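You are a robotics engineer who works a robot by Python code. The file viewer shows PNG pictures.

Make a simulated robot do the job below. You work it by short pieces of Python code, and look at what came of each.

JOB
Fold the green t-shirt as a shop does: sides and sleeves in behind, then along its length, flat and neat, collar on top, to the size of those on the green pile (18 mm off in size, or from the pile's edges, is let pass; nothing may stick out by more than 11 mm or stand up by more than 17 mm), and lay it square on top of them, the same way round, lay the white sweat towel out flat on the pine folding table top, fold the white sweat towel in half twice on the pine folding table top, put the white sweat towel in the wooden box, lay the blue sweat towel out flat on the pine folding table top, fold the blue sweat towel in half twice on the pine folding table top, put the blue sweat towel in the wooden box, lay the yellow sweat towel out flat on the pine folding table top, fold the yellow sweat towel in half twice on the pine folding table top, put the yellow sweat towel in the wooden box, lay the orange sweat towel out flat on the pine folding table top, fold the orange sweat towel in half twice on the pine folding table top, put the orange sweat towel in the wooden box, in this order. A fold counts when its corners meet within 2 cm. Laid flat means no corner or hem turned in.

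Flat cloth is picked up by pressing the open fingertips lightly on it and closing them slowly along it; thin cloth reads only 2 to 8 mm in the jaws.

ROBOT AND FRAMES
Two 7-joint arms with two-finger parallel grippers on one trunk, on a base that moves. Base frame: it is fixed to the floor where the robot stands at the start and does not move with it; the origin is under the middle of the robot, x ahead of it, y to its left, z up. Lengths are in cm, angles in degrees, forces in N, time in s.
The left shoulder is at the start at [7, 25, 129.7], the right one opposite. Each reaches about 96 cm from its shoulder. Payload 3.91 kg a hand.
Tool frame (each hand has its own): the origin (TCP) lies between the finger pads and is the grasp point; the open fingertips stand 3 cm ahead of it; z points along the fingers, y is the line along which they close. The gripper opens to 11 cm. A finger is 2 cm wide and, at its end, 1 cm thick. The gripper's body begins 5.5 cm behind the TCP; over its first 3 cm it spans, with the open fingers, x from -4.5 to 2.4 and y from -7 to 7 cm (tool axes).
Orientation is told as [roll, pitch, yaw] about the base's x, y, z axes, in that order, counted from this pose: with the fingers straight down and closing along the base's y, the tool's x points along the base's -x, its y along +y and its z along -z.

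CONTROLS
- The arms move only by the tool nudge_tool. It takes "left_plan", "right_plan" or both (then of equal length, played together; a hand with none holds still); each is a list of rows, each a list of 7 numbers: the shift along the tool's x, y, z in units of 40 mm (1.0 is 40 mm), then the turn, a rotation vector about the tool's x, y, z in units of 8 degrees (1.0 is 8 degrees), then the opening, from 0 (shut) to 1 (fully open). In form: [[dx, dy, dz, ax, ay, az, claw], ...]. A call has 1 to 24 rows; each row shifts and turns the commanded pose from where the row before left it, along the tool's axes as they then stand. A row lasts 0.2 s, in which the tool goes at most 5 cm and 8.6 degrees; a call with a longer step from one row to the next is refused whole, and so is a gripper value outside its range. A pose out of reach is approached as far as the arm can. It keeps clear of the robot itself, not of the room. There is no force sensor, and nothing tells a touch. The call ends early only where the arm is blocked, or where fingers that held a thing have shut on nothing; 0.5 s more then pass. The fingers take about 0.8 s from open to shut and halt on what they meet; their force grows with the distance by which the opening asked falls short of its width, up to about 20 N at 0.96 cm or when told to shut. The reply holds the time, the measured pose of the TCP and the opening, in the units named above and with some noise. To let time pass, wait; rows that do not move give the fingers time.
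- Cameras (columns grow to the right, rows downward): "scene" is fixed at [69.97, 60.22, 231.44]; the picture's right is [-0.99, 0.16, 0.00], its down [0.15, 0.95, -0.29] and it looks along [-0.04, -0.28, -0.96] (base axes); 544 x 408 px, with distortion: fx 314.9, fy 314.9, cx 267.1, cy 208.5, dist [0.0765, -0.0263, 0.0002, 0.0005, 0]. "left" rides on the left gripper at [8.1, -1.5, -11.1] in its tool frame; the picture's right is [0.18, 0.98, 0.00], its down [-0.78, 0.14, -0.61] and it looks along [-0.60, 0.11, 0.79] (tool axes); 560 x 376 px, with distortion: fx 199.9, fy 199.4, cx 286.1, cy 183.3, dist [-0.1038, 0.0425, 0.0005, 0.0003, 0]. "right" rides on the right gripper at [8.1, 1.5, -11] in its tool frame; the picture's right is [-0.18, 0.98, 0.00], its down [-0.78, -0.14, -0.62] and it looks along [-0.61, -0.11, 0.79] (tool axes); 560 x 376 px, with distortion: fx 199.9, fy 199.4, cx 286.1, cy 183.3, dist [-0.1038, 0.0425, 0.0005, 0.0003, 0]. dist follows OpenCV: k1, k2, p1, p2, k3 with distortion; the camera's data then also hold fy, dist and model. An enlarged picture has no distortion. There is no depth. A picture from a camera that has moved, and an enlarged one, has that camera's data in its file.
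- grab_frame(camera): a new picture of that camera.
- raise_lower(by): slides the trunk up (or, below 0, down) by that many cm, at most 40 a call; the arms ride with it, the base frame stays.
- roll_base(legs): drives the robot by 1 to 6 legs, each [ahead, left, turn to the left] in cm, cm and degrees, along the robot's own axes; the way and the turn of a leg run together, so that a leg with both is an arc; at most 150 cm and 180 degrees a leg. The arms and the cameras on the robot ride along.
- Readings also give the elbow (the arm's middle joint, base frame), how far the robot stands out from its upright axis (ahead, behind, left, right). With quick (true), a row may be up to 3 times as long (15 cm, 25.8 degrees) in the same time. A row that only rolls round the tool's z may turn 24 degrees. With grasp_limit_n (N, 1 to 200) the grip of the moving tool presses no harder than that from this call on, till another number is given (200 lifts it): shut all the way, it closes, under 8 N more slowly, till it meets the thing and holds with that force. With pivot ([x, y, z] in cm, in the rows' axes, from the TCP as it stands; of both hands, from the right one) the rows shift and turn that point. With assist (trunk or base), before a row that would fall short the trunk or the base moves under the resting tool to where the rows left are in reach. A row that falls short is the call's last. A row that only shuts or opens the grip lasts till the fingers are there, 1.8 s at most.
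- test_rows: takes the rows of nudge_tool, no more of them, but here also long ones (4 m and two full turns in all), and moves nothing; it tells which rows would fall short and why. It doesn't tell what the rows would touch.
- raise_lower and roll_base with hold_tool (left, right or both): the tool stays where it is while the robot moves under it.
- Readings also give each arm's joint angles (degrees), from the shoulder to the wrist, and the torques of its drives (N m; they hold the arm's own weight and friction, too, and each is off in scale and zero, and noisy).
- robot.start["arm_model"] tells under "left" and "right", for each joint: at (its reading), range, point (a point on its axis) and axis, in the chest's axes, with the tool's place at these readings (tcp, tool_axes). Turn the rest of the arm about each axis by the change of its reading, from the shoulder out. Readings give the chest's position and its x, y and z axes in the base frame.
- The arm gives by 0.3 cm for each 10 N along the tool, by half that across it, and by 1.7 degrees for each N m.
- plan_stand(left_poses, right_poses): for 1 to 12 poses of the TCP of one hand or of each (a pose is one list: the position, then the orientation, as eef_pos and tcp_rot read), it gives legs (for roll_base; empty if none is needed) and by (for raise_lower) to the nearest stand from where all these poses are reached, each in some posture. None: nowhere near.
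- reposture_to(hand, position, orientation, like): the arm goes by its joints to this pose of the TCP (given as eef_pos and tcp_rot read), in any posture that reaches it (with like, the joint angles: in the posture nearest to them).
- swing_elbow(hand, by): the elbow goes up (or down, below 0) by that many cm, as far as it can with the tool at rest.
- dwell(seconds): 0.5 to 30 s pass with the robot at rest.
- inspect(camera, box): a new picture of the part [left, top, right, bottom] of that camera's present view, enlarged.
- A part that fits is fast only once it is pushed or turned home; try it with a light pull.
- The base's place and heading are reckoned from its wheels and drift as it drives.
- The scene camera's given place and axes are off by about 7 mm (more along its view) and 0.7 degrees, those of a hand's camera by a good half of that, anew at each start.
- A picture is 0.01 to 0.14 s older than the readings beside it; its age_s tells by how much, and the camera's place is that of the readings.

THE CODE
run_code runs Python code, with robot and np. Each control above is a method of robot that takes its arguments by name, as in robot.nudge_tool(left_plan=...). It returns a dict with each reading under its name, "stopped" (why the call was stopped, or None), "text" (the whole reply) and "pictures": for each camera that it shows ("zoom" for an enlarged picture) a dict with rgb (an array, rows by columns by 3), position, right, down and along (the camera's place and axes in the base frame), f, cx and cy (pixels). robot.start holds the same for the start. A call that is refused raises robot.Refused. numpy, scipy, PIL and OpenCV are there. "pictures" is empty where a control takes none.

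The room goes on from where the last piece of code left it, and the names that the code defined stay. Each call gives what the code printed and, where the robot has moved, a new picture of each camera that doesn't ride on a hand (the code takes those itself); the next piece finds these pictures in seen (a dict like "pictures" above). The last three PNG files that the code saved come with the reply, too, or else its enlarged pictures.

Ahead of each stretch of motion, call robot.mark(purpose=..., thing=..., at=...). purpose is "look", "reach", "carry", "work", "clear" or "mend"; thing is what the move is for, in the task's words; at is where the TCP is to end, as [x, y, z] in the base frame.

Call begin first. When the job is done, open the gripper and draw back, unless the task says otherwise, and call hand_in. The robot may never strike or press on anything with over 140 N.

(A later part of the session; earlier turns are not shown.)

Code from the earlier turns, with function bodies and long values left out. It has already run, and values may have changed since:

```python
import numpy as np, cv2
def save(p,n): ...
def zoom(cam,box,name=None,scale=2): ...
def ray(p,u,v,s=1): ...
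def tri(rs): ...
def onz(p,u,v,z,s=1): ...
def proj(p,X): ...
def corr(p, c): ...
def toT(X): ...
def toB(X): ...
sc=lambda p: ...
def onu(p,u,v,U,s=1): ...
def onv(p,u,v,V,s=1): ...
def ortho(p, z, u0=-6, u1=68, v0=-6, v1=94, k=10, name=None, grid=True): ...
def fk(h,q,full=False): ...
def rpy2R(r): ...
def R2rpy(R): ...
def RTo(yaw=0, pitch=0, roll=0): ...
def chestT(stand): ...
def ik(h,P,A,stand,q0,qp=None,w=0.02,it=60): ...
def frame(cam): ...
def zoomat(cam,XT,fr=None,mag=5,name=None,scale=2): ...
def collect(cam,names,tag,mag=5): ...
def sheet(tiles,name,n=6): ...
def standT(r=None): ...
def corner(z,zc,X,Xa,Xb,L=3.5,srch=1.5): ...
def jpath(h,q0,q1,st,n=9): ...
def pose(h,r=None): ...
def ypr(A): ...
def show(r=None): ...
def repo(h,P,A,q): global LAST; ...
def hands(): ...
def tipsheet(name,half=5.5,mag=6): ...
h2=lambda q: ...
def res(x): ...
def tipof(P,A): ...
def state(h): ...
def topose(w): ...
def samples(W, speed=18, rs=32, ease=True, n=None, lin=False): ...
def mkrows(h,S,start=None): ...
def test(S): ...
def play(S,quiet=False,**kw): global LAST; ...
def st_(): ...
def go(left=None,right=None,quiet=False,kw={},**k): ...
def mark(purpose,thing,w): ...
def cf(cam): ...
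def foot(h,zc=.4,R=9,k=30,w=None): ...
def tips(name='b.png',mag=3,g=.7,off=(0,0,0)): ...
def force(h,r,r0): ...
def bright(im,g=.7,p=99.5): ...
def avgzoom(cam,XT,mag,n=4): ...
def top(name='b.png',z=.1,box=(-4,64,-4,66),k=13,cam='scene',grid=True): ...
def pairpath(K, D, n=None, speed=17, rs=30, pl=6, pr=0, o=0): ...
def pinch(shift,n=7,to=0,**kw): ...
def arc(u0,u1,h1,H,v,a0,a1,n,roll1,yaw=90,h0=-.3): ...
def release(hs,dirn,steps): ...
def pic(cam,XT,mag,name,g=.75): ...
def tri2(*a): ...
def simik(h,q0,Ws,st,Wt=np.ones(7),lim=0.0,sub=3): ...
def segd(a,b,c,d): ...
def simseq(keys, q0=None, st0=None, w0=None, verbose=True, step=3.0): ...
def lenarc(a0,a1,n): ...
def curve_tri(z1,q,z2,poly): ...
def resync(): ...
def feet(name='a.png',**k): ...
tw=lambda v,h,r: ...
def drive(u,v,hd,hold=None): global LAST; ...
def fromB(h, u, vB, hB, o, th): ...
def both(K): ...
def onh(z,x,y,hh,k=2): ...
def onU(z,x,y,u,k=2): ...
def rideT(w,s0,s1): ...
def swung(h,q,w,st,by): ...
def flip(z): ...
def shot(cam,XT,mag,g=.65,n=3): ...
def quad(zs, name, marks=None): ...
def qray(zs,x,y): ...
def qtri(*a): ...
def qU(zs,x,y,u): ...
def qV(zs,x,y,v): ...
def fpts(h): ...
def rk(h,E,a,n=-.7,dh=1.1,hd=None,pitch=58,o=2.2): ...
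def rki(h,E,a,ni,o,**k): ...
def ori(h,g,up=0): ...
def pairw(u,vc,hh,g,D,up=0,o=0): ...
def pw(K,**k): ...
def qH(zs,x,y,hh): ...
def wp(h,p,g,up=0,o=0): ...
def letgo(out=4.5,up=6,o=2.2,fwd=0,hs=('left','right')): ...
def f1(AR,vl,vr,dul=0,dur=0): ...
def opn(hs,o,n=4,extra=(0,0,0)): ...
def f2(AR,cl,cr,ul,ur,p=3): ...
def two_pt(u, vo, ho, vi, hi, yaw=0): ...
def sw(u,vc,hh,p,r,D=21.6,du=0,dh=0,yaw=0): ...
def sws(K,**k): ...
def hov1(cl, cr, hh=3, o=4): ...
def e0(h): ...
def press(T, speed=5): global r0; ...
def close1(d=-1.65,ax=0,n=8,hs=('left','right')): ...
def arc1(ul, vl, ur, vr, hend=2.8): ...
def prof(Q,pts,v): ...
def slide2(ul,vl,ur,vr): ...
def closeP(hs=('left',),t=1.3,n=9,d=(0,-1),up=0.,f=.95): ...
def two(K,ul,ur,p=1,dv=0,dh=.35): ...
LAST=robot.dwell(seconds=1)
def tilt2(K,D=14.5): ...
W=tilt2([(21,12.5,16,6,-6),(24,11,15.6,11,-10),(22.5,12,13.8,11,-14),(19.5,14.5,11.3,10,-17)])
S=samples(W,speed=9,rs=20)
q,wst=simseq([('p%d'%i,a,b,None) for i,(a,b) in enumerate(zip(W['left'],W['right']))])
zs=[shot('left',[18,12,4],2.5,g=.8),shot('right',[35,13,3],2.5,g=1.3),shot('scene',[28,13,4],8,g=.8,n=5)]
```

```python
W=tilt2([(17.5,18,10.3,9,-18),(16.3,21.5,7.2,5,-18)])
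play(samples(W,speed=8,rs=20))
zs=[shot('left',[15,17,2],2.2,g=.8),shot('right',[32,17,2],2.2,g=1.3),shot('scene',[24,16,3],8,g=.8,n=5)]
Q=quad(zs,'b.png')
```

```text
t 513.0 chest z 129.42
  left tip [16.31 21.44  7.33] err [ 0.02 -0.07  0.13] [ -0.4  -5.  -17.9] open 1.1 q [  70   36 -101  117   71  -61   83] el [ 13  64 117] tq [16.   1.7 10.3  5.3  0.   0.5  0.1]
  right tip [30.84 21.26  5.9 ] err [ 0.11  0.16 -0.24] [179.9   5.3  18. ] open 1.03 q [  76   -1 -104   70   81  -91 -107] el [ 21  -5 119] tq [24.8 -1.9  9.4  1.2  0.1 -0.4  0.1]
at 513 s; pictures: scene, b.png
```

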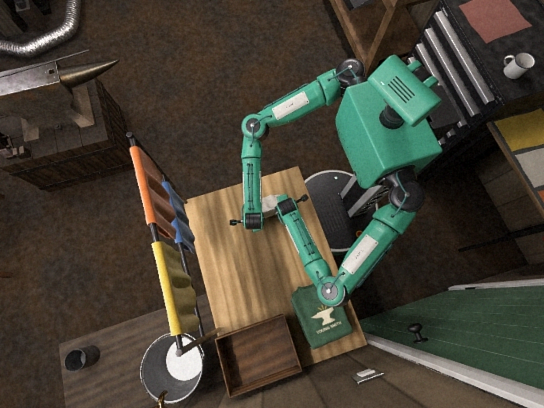

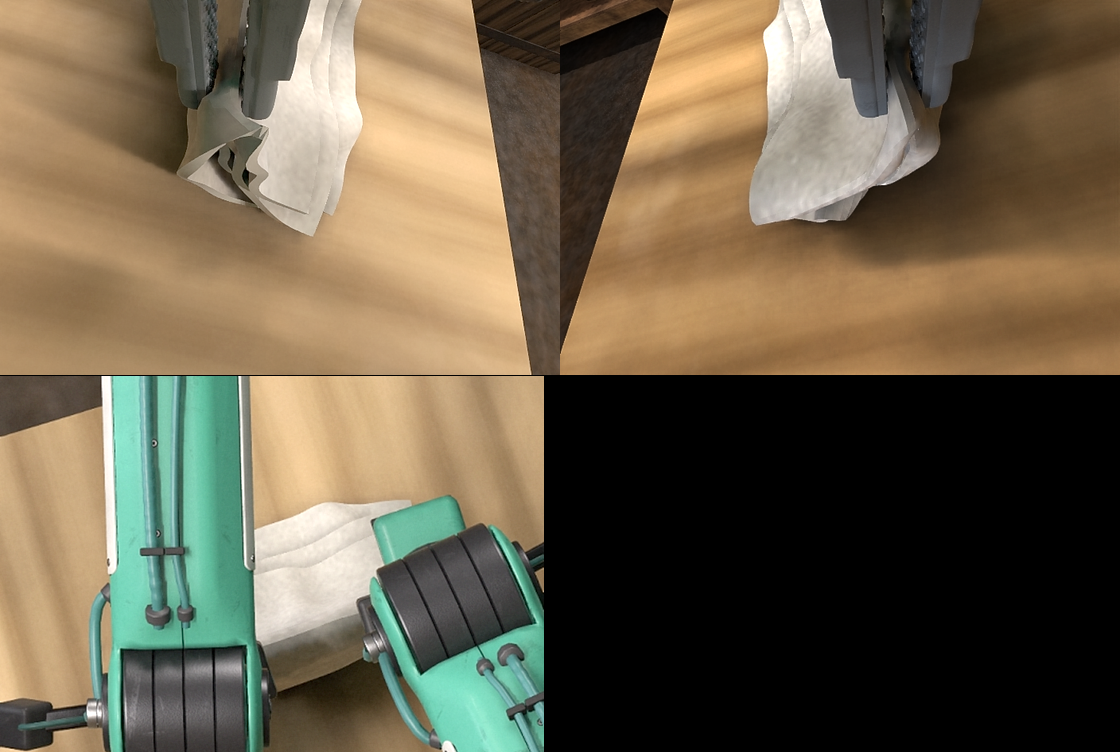

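```python
W=tilt2([(15.6,25,3.8,2,-17),(15.3,27.6,1.1,-1,-15)])
play(samples(W,speed=8,rs=20))
zs=[shot('left',[13,20,1],1.8,g=.8),shot('right',[32,20,1],1.8,g=1.3),shot('scene',[22,20,2],8,g=.8,n=5),shot('left',[12,16.5,1],4,g=1.)]
Q=quad(zs,'b.png')
```

```text
t 515.1 chest z 129.42
  left tip [15.29 27.57  1.33] err [-0.   -0.02  0.23] [ -0.4   1.  -15.1] open 1.1 q [  64   42 -105  118   57  -57   83] el [  9  68 116] tq [13.7  2.3  7.4  5.5  0.1  0.1  0. ]
  right tip [29.82 27.28  1.39] err [ 0.03  0.1  -0.17] [-180.    -0.7   15.3] open 1.06 q [  71   -8 -106   63   74  -85 -102] el [ 19   0 116] tq [22.9 -3.7  9.   0.6  0.1  0.   0. ]
at 516 s; pictures: scene, b.png
```

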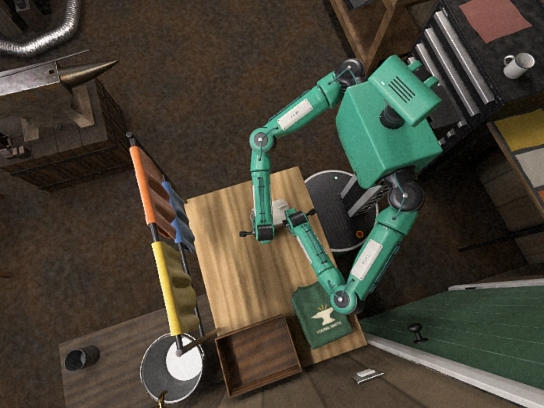

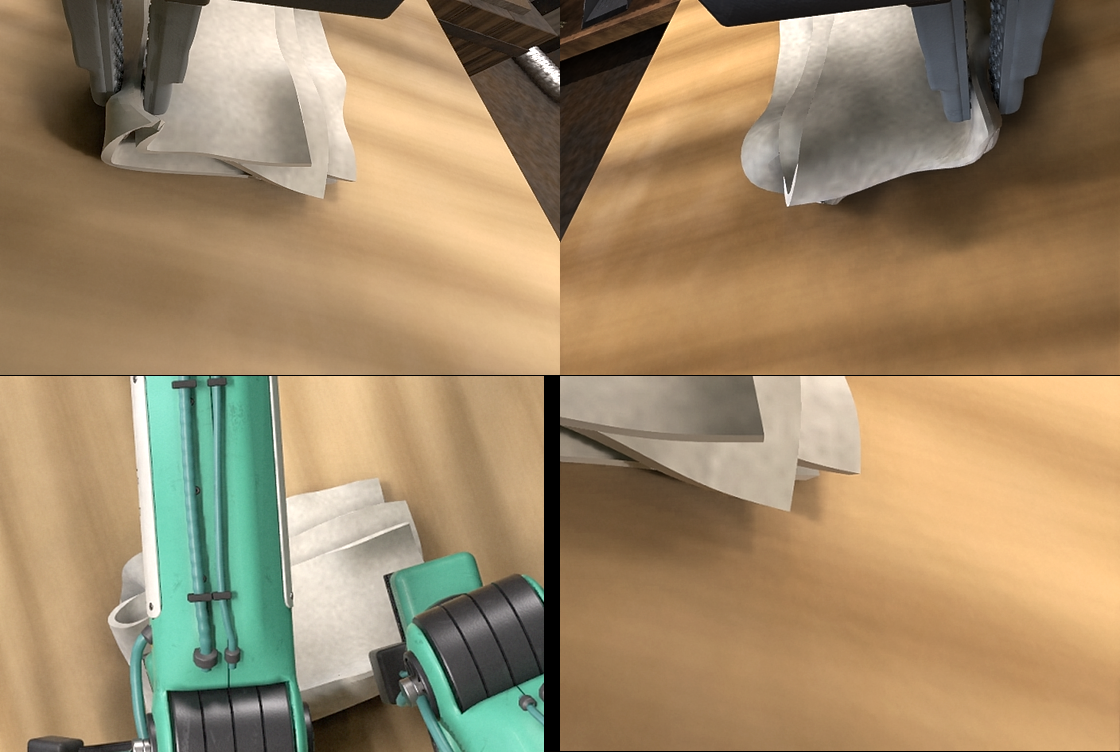

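```python
print('L2',qtri((Q,(860,471)),(Q,(379,479))));print('L3',qtri((Q,(792,509)),(Q,(405,501))));print('L4',qtri((Q,(763,437)),(Q,(409,524))));print('L1',qH(Q,820,476,-.2))
for nm,p in(('L2',(860,471)),('L3',(792,509)),('L4',(763,437))): print(nm,[qH(Q,*p,h).tolist() for h in(.5,1.2,2,3)])
for nm,p in(('L2',(379,479)),('L3',(405,501)),('L4',(409,524))): print(nm,'scene',qH(Q,*p,1.5))
QA=Q
zs=[shot('left',[12.5,17,1],6,g=.8),shot('right',[32,17,1],4,g=1.1),shot('scene',[32,19,2],14,g=.8,n=5),shot('left',[12.5,25,1],4,g=.8)]
Q=quad(zs,'b.png')
```

```text
L2 (array([13.85, 15.59,  1.46]), array([0.21, 0.21]))
L3 (array([12.69, 17.34,  1.14]), array([0.18, 0.18]))
L4 (array([13.23, 19.37,  3.  ]), array([0.19, 0.19]))
L1 [14.37 15.33 -0.2 ]
L2 [[14.45, 14.8, 0.5], [14.1, 15.52, 1.2], [13.7, 16.34, 2.0], [13.2, 17.38, 3.0]]
L3 [[13.06, 16.94, 0.5], [12.78, 17.56, 1.2], [12.45, 18.27, 2.0], [12.04, 19.16, 3.0]]
L4 [[14.6, 17.41, 0.5], [14.24, 18.01, 1.2], [13.83, 18.69, 2.0], [13.32, 19.55, 3.0]]
L2 scene [13.7  15.44  1.5 ]
L3 scene [12.61 17.31  1.5 ]
L4 scene [12.86 18.8   1.5 ]
at 516 s; pictures: b.png
```

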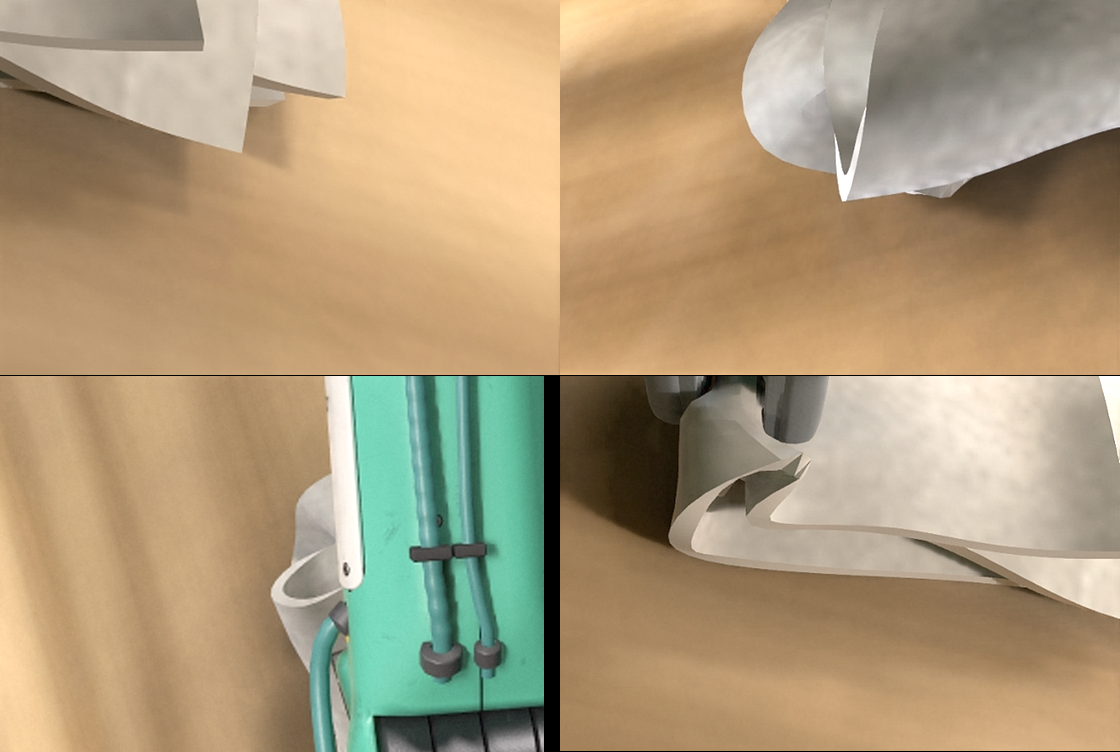

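```python
W=tilt2([(15.9,27.0,2.0,-1,-3),(16.8,25.2,2.8,-1,15)])
play(samples(W,speed=5,rs=18))
zs=[shot('left',[13,19,1],2,g=.8),shot('right',[32,19,1],1.8,g=1.3),shot('scene',[20,18,2],8,g=.8,n=5),shot('left',[13,15.5,1],4,g=1.)]
Q=quad(zs,'b.png',marks=[[13.85,15.59,1.46],[12.69,17.34,1.14],[13.23,19.37,3],[14.37,15.33,-.2]])
```

```text
t 518.4 chest z 129.38
  left tip [16.82 25.16  2.93] err [ 0.01 -0.04  0.13] [ 0.1  1.2 15.1] open 1.03 q [  71   21 -109  110   64  -88   96] el [ 17  55 117] tq [16.6 -0.   9.6  4.7 -0.2 -0.2 -0. ]
  right tip [31.4  24.82  3.04] err [ 0.11  0.03 -0.21] [179.9  -0.7 -14.9] open 1.01 q [  68   13  -97   82   74  -62 -108] el [ 19 -15 115] tq [22.6 -1.5 10.2  2.7  0.1  0.4  0. ]
at 518 s; pictures: scene, b.png
```

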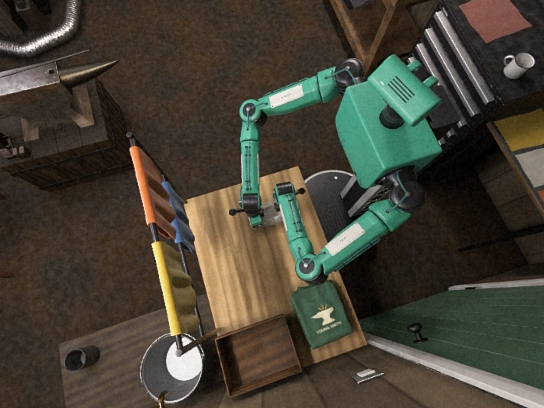

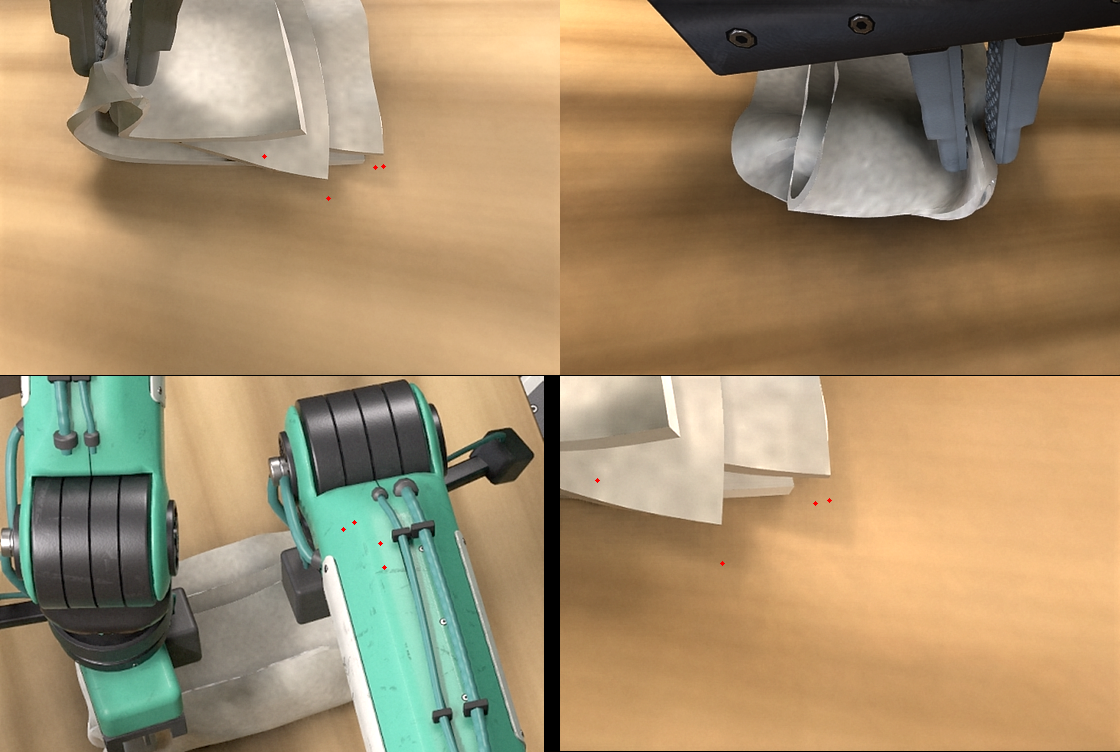

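```python
def cor(Q,pts,hs=(-.2,1.3,1.3,3)):
    for n,(p,h) in enumerate(zip(pts,hs)): print('L%d'%(n+1),qH(Q,*p,h))
cor(Q,[(793,491),(830,475),(722,522),(679,434)])
W=tilt2([(17.2,23.2,2.6,-1,16)])
play(samples(W,speed=4,rs=18))
zs=[shot('left',[14,19,1],2,g=.8),shot('right',[32,19,1],1.8,g=1.3),shot('scene',[20,18,2],8,g=.8,n=5),shot('left',[14,15.5,1],4,g=1.)]
Q=quad(zs,'b.png',marks=[[14.6,15.5,1.3],[14.7,16.1,-.2]])
```

```text
L1 [14.56 15.65 -0.2 ]
L2 [14.35 15.44  1.3 ]
L3 [13.33 17.27  1.3 ]
L4 [14.14 18.04  3.  ]
t 520.8 chest z 129.38
  left tip [17.24 23.11  2.71] err [ 0.03 -0.08  0.12] [ 0.   1.3 15.8] open 1.03 q [  71   17 -108  107   64  -89   96] el [ 18  52 116] tq [17.3 -0.4  9.7  4.5 -0.1 -0.2  0.1]
  right tip [31.82 22.85  2.83] err [ 0.12  0.05 -0.23] [179.8  -0.9 -16.1] open 1.01 q [  68   16  -97   84   74  -60 -109] el [ 18 -17 115] tq [23.2 -1.7 10.2  2.1  0.1  0.3  0.1]
at 521 s; pictures: scene, b.png
```

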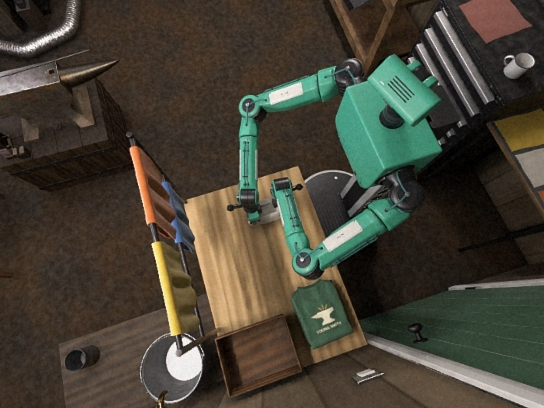

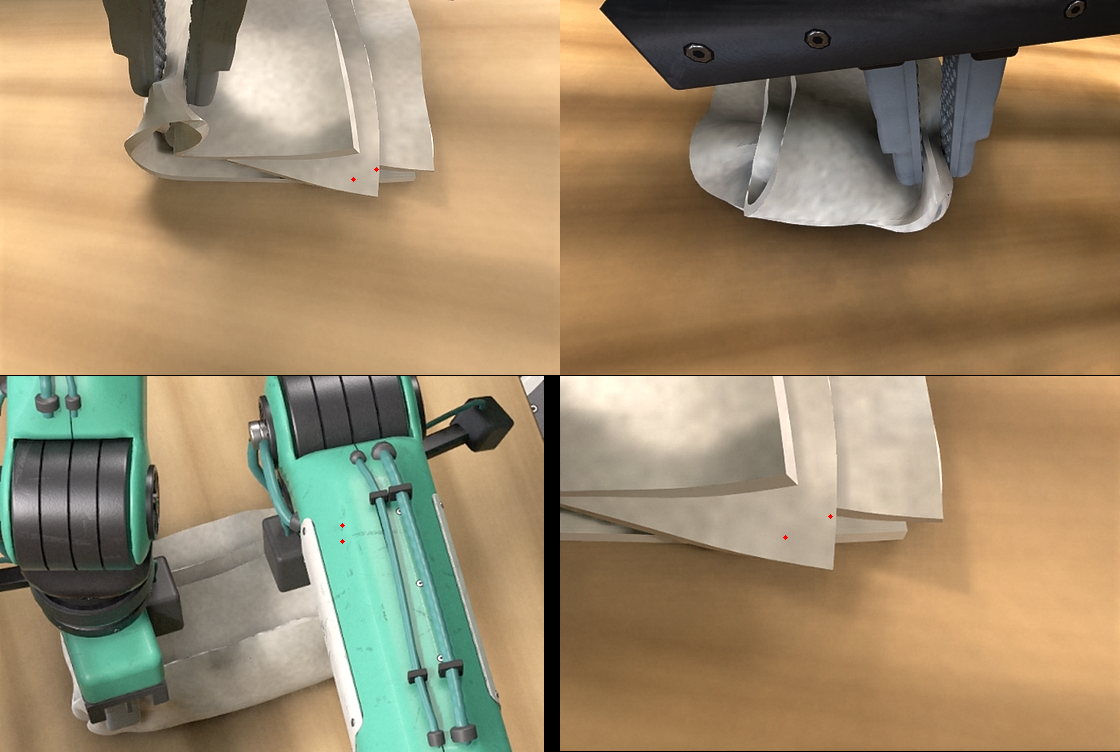

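```python
mark('mend','white sweat towel',[16,14.5,1.5,0,1,10,0])
W=tilt2([(17,22.6,7.5,-1,8),(16.6,22.3,13,-1,2),(16.3,21.5,14.8,-1,4),(16,19,13.4,-1,12),(16,14.5,10.8,-1,14),(16,12,9.3,-1,0)])
play(samples(W,speed=8,rs=20))
zs=[shot('left',[14,14,2],1.8,g=.8),shot('right',[32,14,2],1.8,g=1.3),shot('scene',[22,16,2],8,g=.8,n=5)]
Q=quad(zs,'b.png')
```

```text
t 525.7 chest z 129.42
  left tip [15.97 11.98  9.31] err [-0.03 -0.02  0.01] [-0.1  1.   0.1] open 1.01 q [  72   12 -100  109   68  -84   99] el [ 19  49 117] tq [17.1 -1.3 10.4  4.9 -0.1  0.2  0.1]
  right tip [30.64 11.68  9.51] err [ 0.16  0.08 -0.24] [-180.    -0.8    0. ] open 0.97 q [  78   24 -100   96   76  -76 -105] el [ 19 -22 121] tq [23.1  0.  10.6  1.3 -0.  -0.   0. ]
at 526 s; pictures: scene, b.png
```

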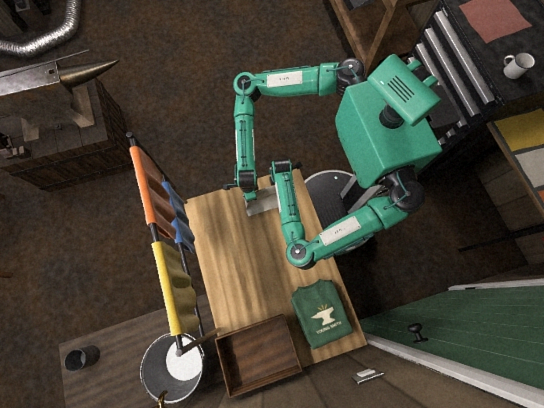

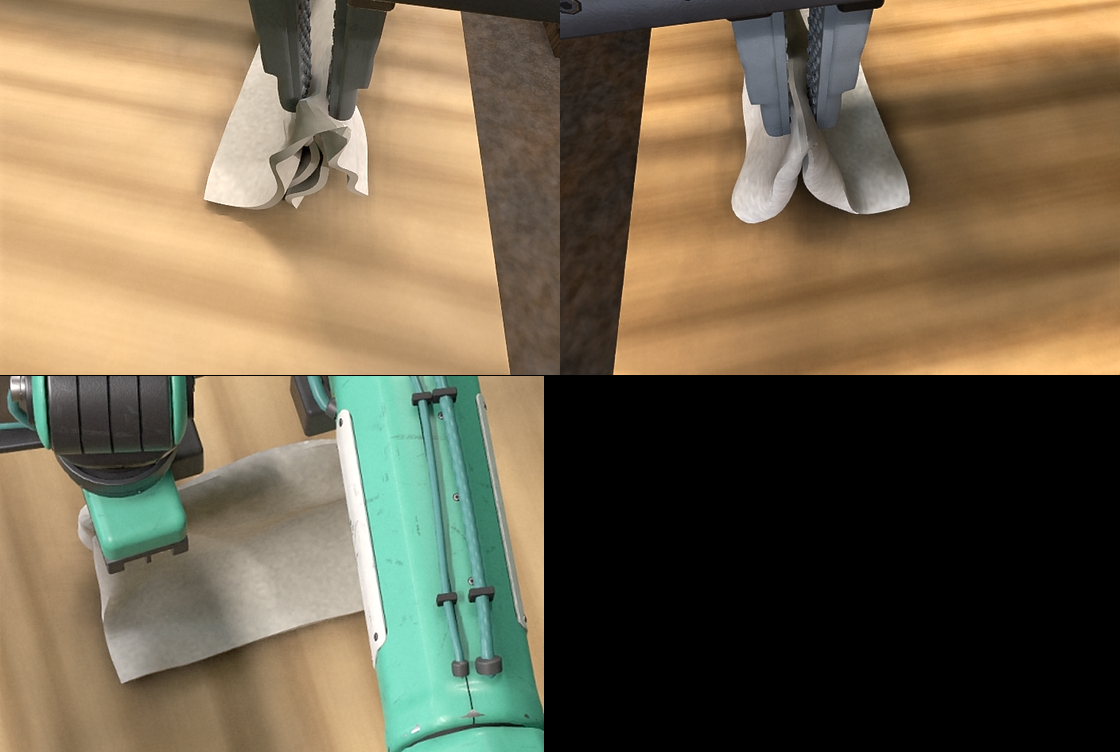

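```python
W=tilt2([(16,12.2,10,-1,-12),(16,14,8.8,-1,-18),(16,16.2,6.8,-1,-14)])
play(samples(W,speed=6,rs=20))
zs=[shot('left',[14,15,2],1.6,g=.8),shot('right',[32,15,2],1.6,g=1.3),shot('scene',[22,16,2],8,g=.8,n=5)]
Q=quad(zs,'b.png')
```

```text
t 528.7 chest z 129.42
  left tip [16.02 16.25  6.92] err [0.01 0.04 0.12] [ -0.2   1.3 -13.9] open 0.99 q [  67   26 -100  116   60  -68   93] el [ 15  58 115] tq [16.4 -0.5 10.   5.5 -0.1  0.4  0.1]
  right tip [30.66 15.99  7.05] err [ 0.19  0.19 -0.2 ] [179.8  -0.5  14.1] open 0.88 q [  77   10 -104   84   75  -87 -101] el [ 21 -13 120] tq [23.3 -1.4 10.3  1.1 -0.1 -0.1  0.1]
at 529 s; pictures: scene, b.png
```

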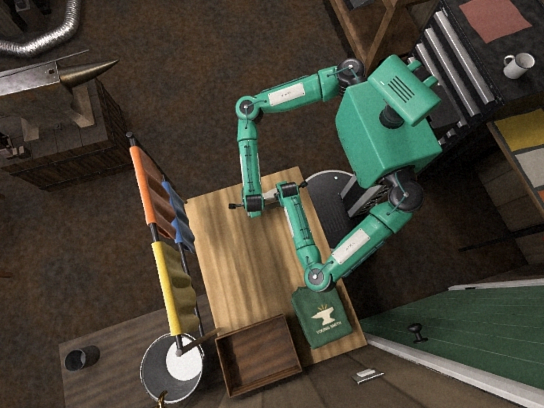

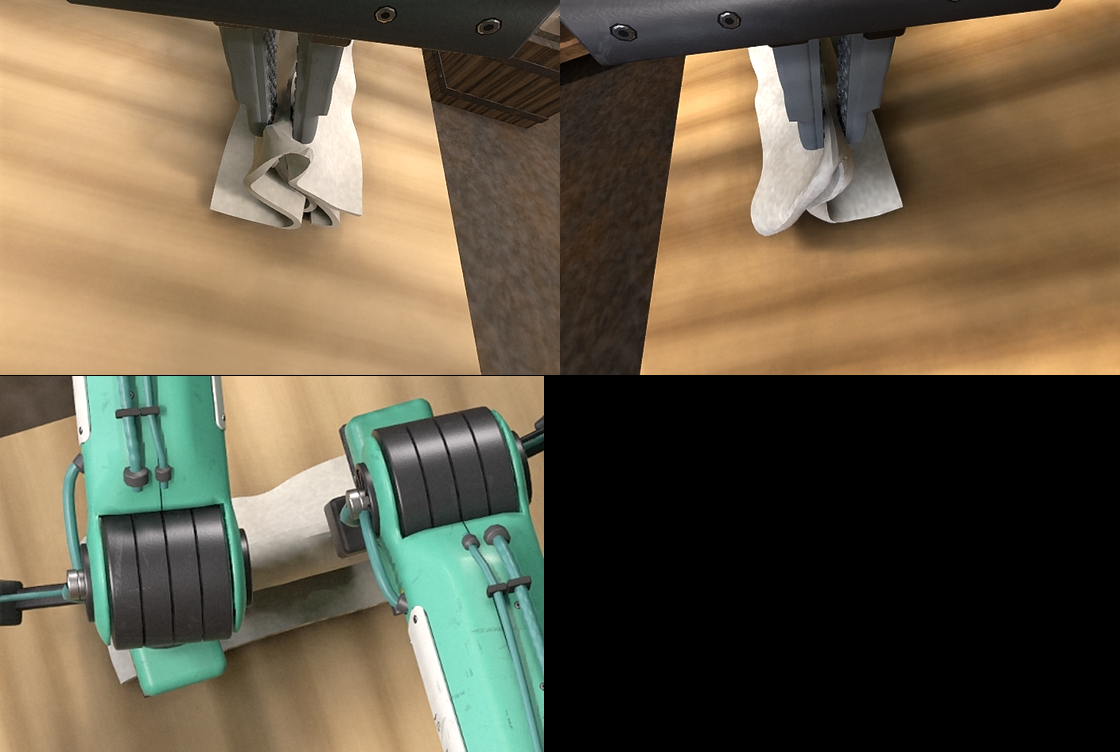

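```python
zs=[shot('left',[13.5,14,1],5,g=.7),shot('right',[32,14,1],4,g=1.1)]
Q=quad(zs,'b.png')
```

```text
at 529 s; pictures: b.png
```

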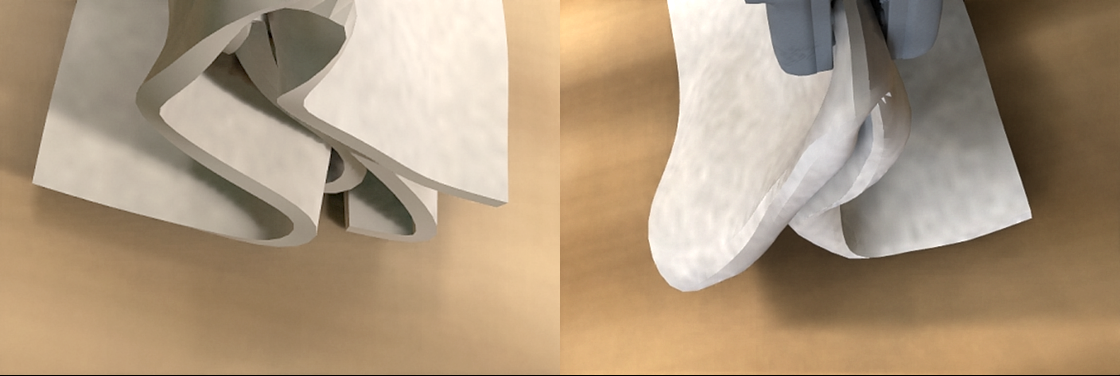

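```python
mark('mend','white sweat towel',[16,10.5,2.3,0,1,8,0])
W=tilt2([(16,14,5.8,-1,-4),(16,11.5,3.8,-1,4),(16,10.2,2.6,-1,8)])
play(samples(W,speed=7,rs=22))
zs=[shot('left',[14,13,2],1.5,g=.8),shot('right',[32,13,2],1.5,g=1.3),shot('scene',[22,14,2],8,g=.8,n=5)]
Q=quad(zs,'b.png')
```

```text
t 531.0 chest z 129.42
  left tip [15.99 10.01  2.75] err [-0.03 -0.2   0.15] [-0.4  1.2  8.2] open 0.99 q [  68    4 -104   97   65  -86   98] el [ 19  43 114] tq [16.7 -2.7  9.2  4.7  0.1 -0.1  0. ]
  right tip [30.59  9.84  2.88] err [ 0.11  0.04 -0.17] [179.8  -0.7  -8.1] open 0.84 q [  71   29 -100   94   73  -65 -111] el [ 16 -25 117] tq [22.4  0.9  9.6  1.8 -0.1  0.2  0. ]
at 531 s; pictures: scene, b.png
```

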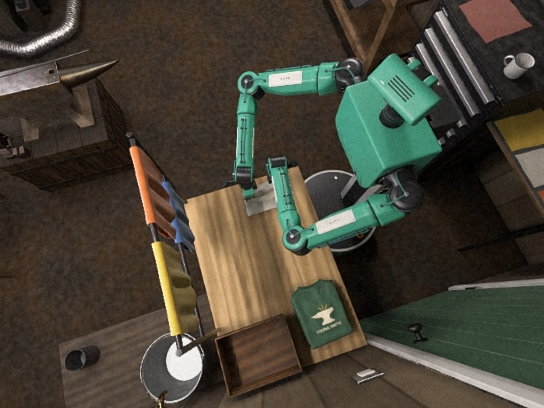

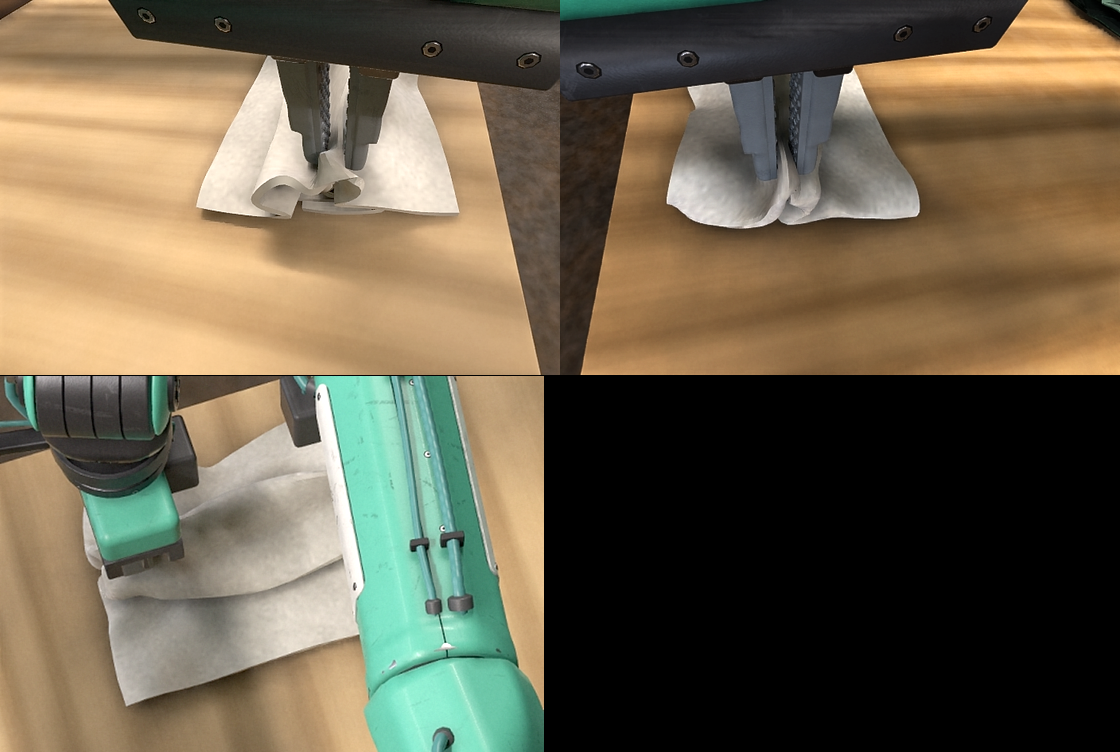

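```python
mark('mend','white sweat towel',[17.5,18,3.8,0,3,-5,5])
L=[[16,10.2,2.7,0,1,8,1.8],[16,10.2,2.9,0,1,8,3.6],[16.1,10.4,6.4,0,2,5,4],[17,15,6.6,0,3,-1,4.6],[17.5,18,4.8,0,3,-5,5]]
R=[[30.5,9.8,3.05,180,-1,-8,1.8],[30.5,9.8,3.2,180,-1,-8,3.6],[30.5,10,6.7,180,1,-5,4],[30.9,15.6,6.9,180,3,1,4.6],[31,19.3,5.1,180,3,5,5]]
go(left=L,right=R,speed=7,rs=20)
feet('a.png',zc=0.2)
zs=[shot('left',[14,18,1],2,g=.8),shot('right',[33,19,1],2,g=1.3),shot('scene',[22,14,2],8,g=.8,n=5),shot('left',[13.5,19,0],5,g=.6)]
Q=quad(zs,'b.png')
```

```text
t 533.8 chest z 129.48
  left tip [17.5  17.99  4.91] err [-0.01 -0.02  0.12] [-0.3  3.1 -4.8] open 4.97 q [  69   23 -103  112   60  -75   94] el [ 16  56 115] tq [16.  -0.6  9.8  5.7 -0.2  0.2  0. ]
  right tip [31.17 19.42  4.9 ] err [ 0.19  0.11 -0.2 ] [179.9   3.4   4.8] open 4.97 q [  74    9 -102   79   79  -79 -106] el [ 20 -12 118] tq [23.6 -2.   9.7  1.2  0.   0.1  0. ]
at 534 s; pictures: scene, a.png, b.png
```

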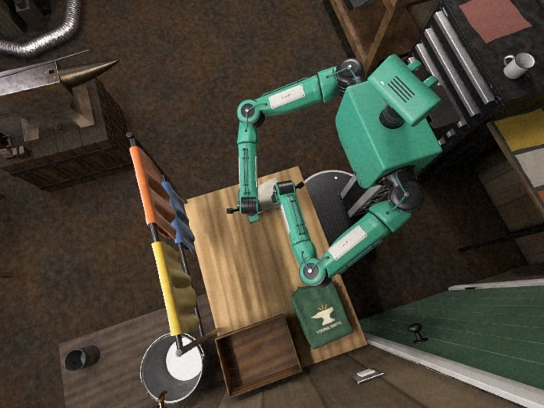

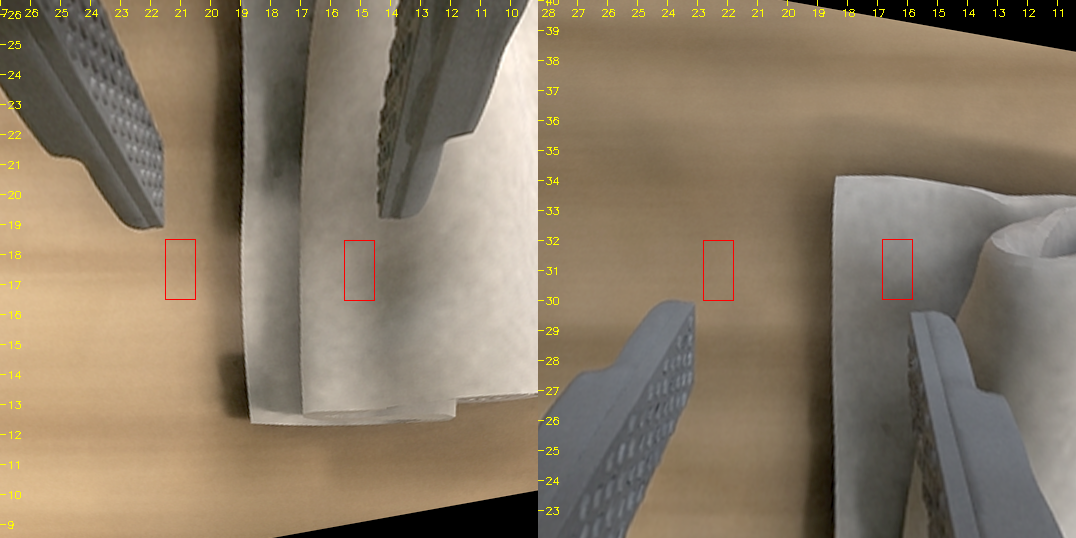

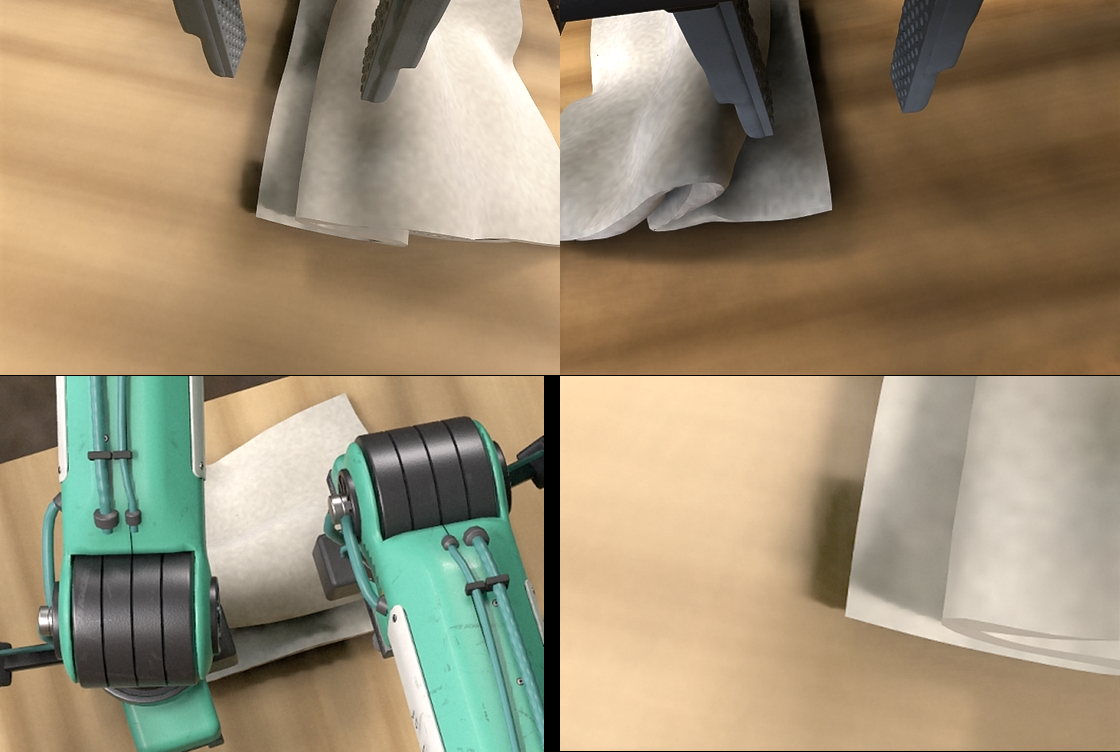

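```python
r0=LAST
er=e0('right');el=e0('left')
R=np.array([31.2,17.3,-.38,180,3,5,2.75]);R[:3]-=er
Ra=R.copy();Ra[2]=2.6;Ra[1]+=.3
La=[17.5,21.1,3.2,0,3,-5,4.4];Lb=[17.5,21.1,.6,0,3,-5,4.4]
go(left=[La,Lb],right=[Ra,R],speed=5,quiet=True)
print({h:round(float(force(h,LAST,r0)),1) for h in('left','right')})
go(left=[[17.5,17.1,.55,0,3,-5,4.4]],speed=4)
zs=[shot('left',[14,16,1],2.2,g=.8),shot('right',[33,17,1],2.2,g=1.3)]
Q=quad(zs,'b.png')
```

```text
{'left': 0.0, 'right': 4.9}
t 538.1 chest z 129.35
  left tip [17.51 17.12  0.66] err [0.01 0.01 0.12] [-0.2  3.  -4.7] open 4.44 q [  65   21 -104  108   56  -72   93] el [ 16  55 113] tq [16.2 -1.1  9.9  5.5 -0.1  0.4 -0. ]
  right tip [31.12 17.4  -0.15] err [0.13 0.21 0.02] [179.9   3.3   5.1] open 2.66 q [  70   10 -103   77   76  -76 -108] el [ 19 -13 116] tq [21.6 -1.4  8.5  1.8  0.1  0.3  0. ]
at 538 s; pictures: scene, b.png
```

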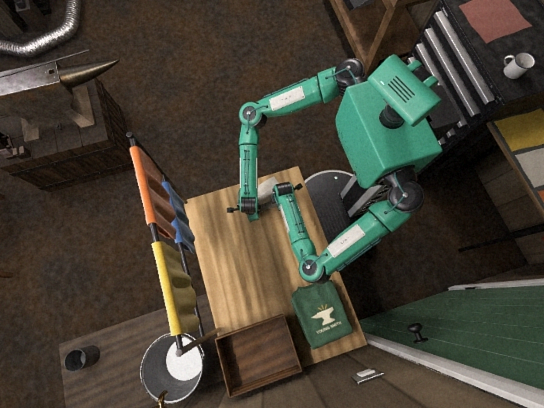

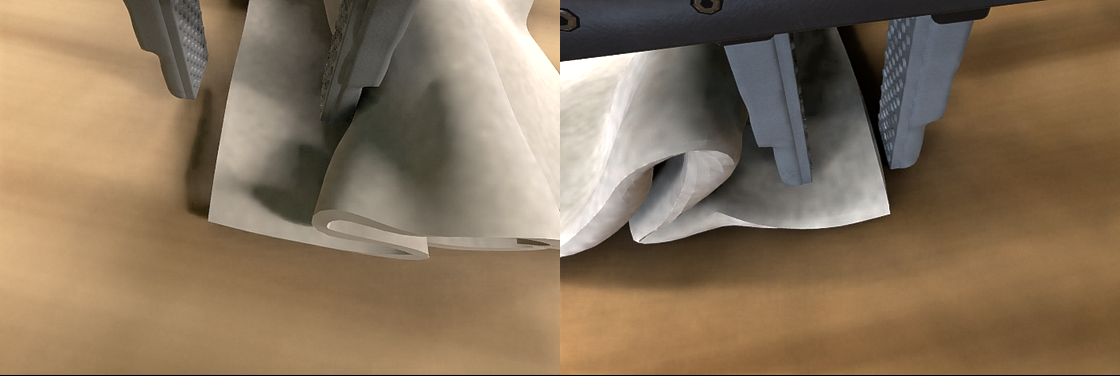

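```python
rr=r0
press({'left':[17.5,16.9,-.14,0,3,-5,4.4]});r0=rr
closeP(('left','right'),t=.7,n=10,up=.1)
zs=[shot('left',[14,16,1],2.2,g=.8),shot('right',[33,17,1],2.2,g=1.3)]
Q=quad(zs,'b.png');print(state('left').round(2),state('right').round(2))
```

```text
{'left': (4.0, [17.51, 16.9, -0.09])}
{'left': (1.39, 2.8), 'right': (0.4, 6.4)}
[17.49 15.14 -0.29 -0.    3.   -5.    0.  ] [ 31.01  16.22  -0.08 180.     3.     5.     0.  ]
at 541 s; pictures: scene, b.png
```

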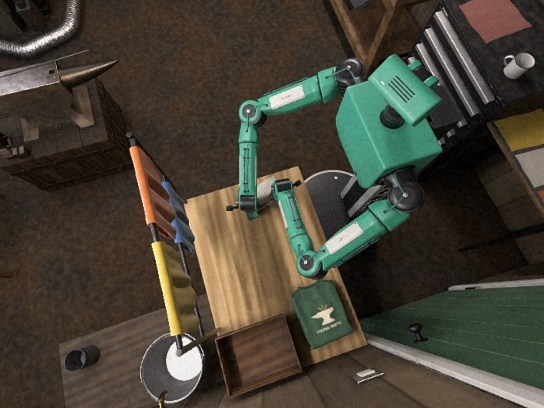

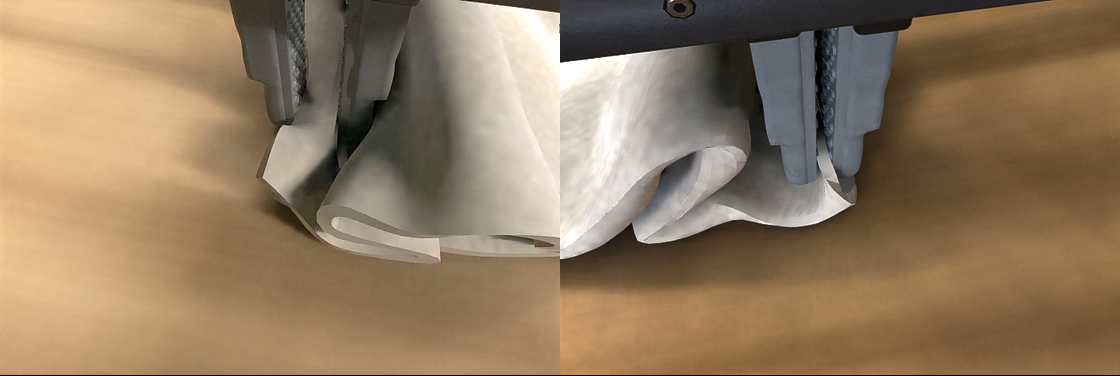

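```python
zs=[shot('left',[16,15.5,1],4.5,g=.55),shot('right',[32,16.5,1],5,g=.9),shot('scene',[24,15,1],12,g=.7),shot('left',[20,15.2,2],5,g=.5)]
Q=quad(zs,'b.png');print(LAST['left_opening'],LAST['right_opening'])
```

```text
1.39 0.4
at 541 s; pictures: b.png
```

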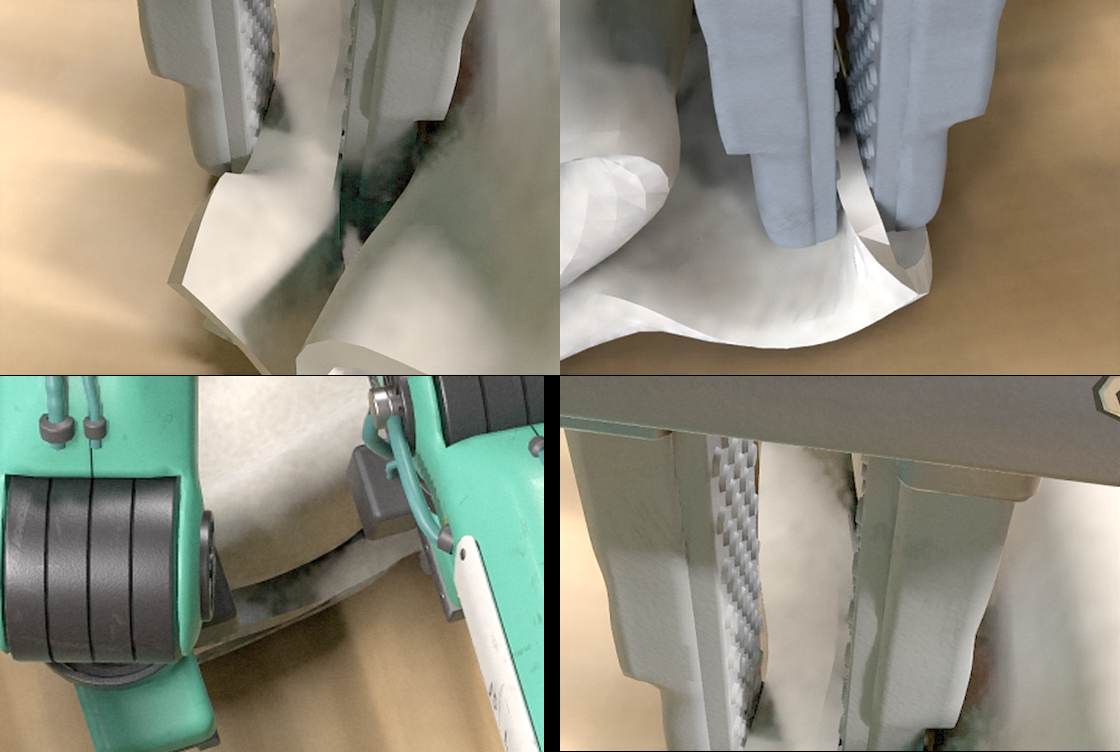

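```python
mark('mend','white sweat towel',[17.5,11,26.5,0,2,0,0])
W=tilt2([(17.5,15.2,4,-2,-4),(17.5,13,13,-2,-2),(17.5,11,22,-2,0),(17.5,10.5,26.5,-2,0)],D=13.6)
for r in W['right']: r[1]+=.6;r[2]-=.45
W['right'][0][1]=16.0
q,wst=simseq([('p%d'%i,a,b,None) for i,(a,b) in enumerate(zip(W['left'],W['right']))])
if wst<1:
    play(samples(W,speed=10));LAST=robot.dwell(seconds=1.5)
zs=[shot('left',[15,10.5,14],2.2,g=.8),shot('right',[33,10.5,14],2.2,g=1.1),shot('scene',[24,11,12],7,g=.8,n=5)]
Q=quad(zs,'b.png')
```

```text
p0       err  0.0 gap  13 Lelv  53 L [  67   19 -102  108   61  -75   94] [ 17  53 114] R [  74   15 -103   86   72  -76 -103] [ 20 -16 118]
p1       err  0.0 gap  13 Lelv  52 L [ 74  15 -96 111  70 -84  98] [ 20  51 119] R [  81   22  -99   96   78  -81 -103] [ 20 -21 123]
p2       err  0.0 gap  13 Lelv  50 L [ 82  11 -90 112  80 -92 100] [ 21  48 124] R [  87   27  -94  101   85  -85 -104] [ 19 -24 128]
p3       err  0.0 gap  13 Lelv  47 L [ 85  10 -86 111  85 -95 100] [ 22  47 126] R [  91   27  -91  102   88  -89 -105] [ 19 -25 130]
t 545.7 chest z 129.42
  left tip [17.5  10.51 26.59] err [-0.   -0.01  0.09] [-0.1  2.1  0.3] open 1.32 q [ 86  10 -86 112  85 -95 101] el [ 21  47 127] tq [18.4 -0.4 11.3  2.1  0.1  0.1  0. ]
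  right tip [31.3  10.74 26.44] err [ 0.22  0.05 -0.28] [-179.9   -1.8    0.2] open 0.33 q [  91   27  -91  102   88  -88 -105] el [ 19 -24 130] tq [23.   0.  10.4 -0.8 -0.1  0.2  0.1]
at 548 s; pictures: scene, b.png
```

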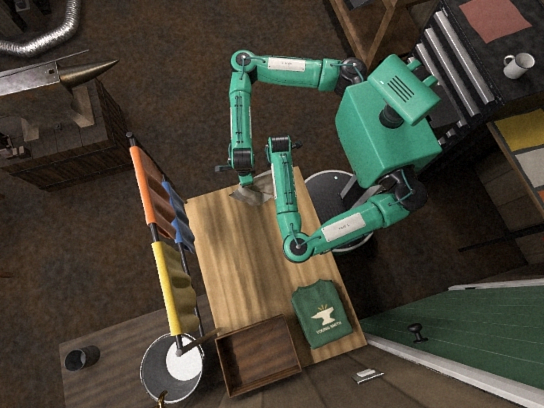

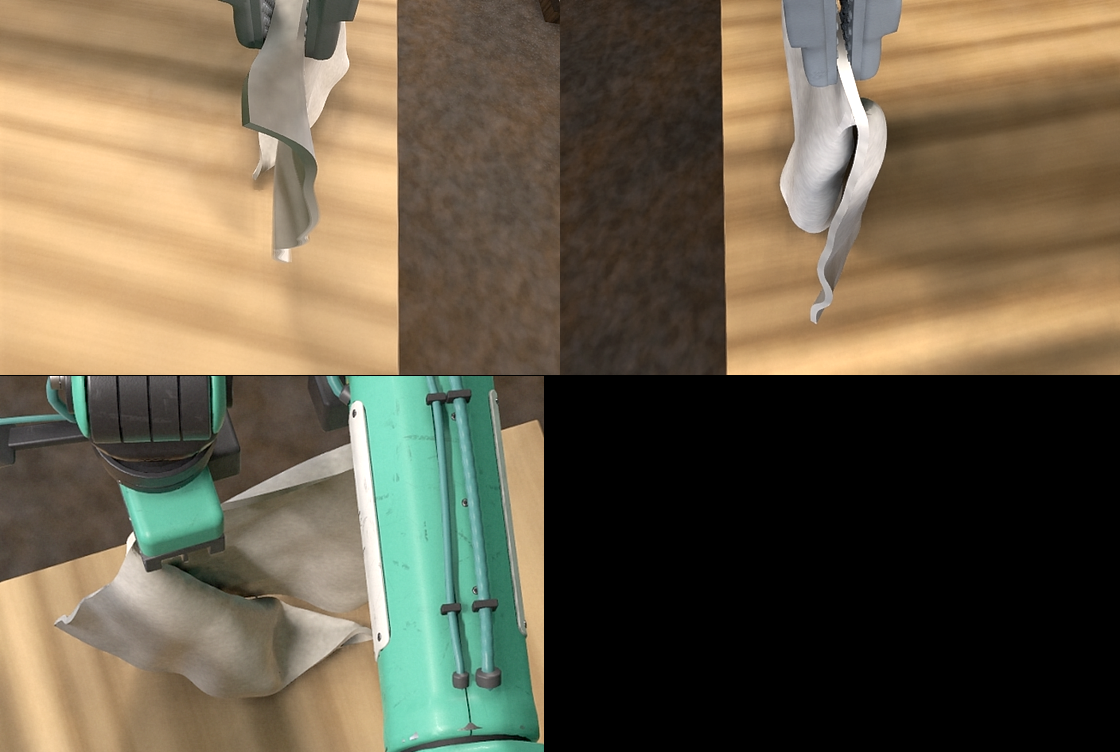

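```python
print('L2',qtri((Q,(815,321)),(Q,(56,624))))
W=tilt2([(21.5,9.5,26,0,0),(22,11,23.5,3,-4),(19,19,15,3,-8),(15,27,6,1,-10),(13,31,2.5,-2,-10)],D=13.6)
for r in W['right']: r[1]+=.6;r[2]-=.2
q,wst=simseq([('p%d'%i,a,b,None) for i,(a,b) in enumerate(zip(W['left'],W['right']))])
mark('mend','white sweat towel',[13,31,2.5,0,2,-10,0])
if wst<1: play(samples(W,speed=11))
zs=[shot('left',[14,22,1],1.2,g=.8),shot('right',[33,20,1],1.2,g=1.1),shot('scene',[26,18,1],5.5,g=.8,n=5)]
Q=quad(zs,'b.png')
```

```text
L2 (array([39.33,  7.87,  8.36]), array([0.4, 0.4]))
p0       err  0.0 gap  12 Lelv  47 L [ 85   9 -86 103  86 -94  93] [ 22  46 126] R [  90   26  -91   94   90  -89 -112] [ 19 -24 129]
p1       err  0.0 gap  12 Lelv  49 L [ 81  13 -86 104  85 -90  90] [ 21  49 124] R [  88   21  -94   88   90  -90 -113] [ 21 -20 128]
p2       err  0.0 gap  12 Lelv  59 L [ 73  28 -91 115  76 -81  87] [ 17  59 119] R [  82    9  -99   81   85  -88 -106] [ 22 -12 124]
p3       err  0.0 gap  13 Lelv  67 L [ 64  41 -97 122  62 -71  84] [ 10  67 115] R [  75   -4 -104   72   79  -84 -100] [ 21  -3 119]
p4       err  0.0 gap  13 Lelv  70 L [  60   47 -101  124   53  -66   83] [  6  70 115] R [  72   -9 -106   69   75  -81  -96] [ 19   1 117]
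t 553.5 chest z 129.37
  left tip [13.09 30.98  2.61] err [ 0.09 -0.03  0.11] [-0.2  2.1 -9.8] open 1.32 q [  60   47 -100  124   53  -67   83] el [  6  70 115] tq [13.5  3.6  8.5  7.   0.   0.2  0. ]
  right tip [26.76 31.28  2.73] err [ 0.18  0.08 -0.25] [179.7  -1.8  10.1] open 0.33 q [  73   -9 -107   68   76  -81  -96] el [ 19   1 118] tq [22.1 -4.3  8.8  1.   0.1 -0.2  0. ]
at 553 s; pictures: scene, b.png
```

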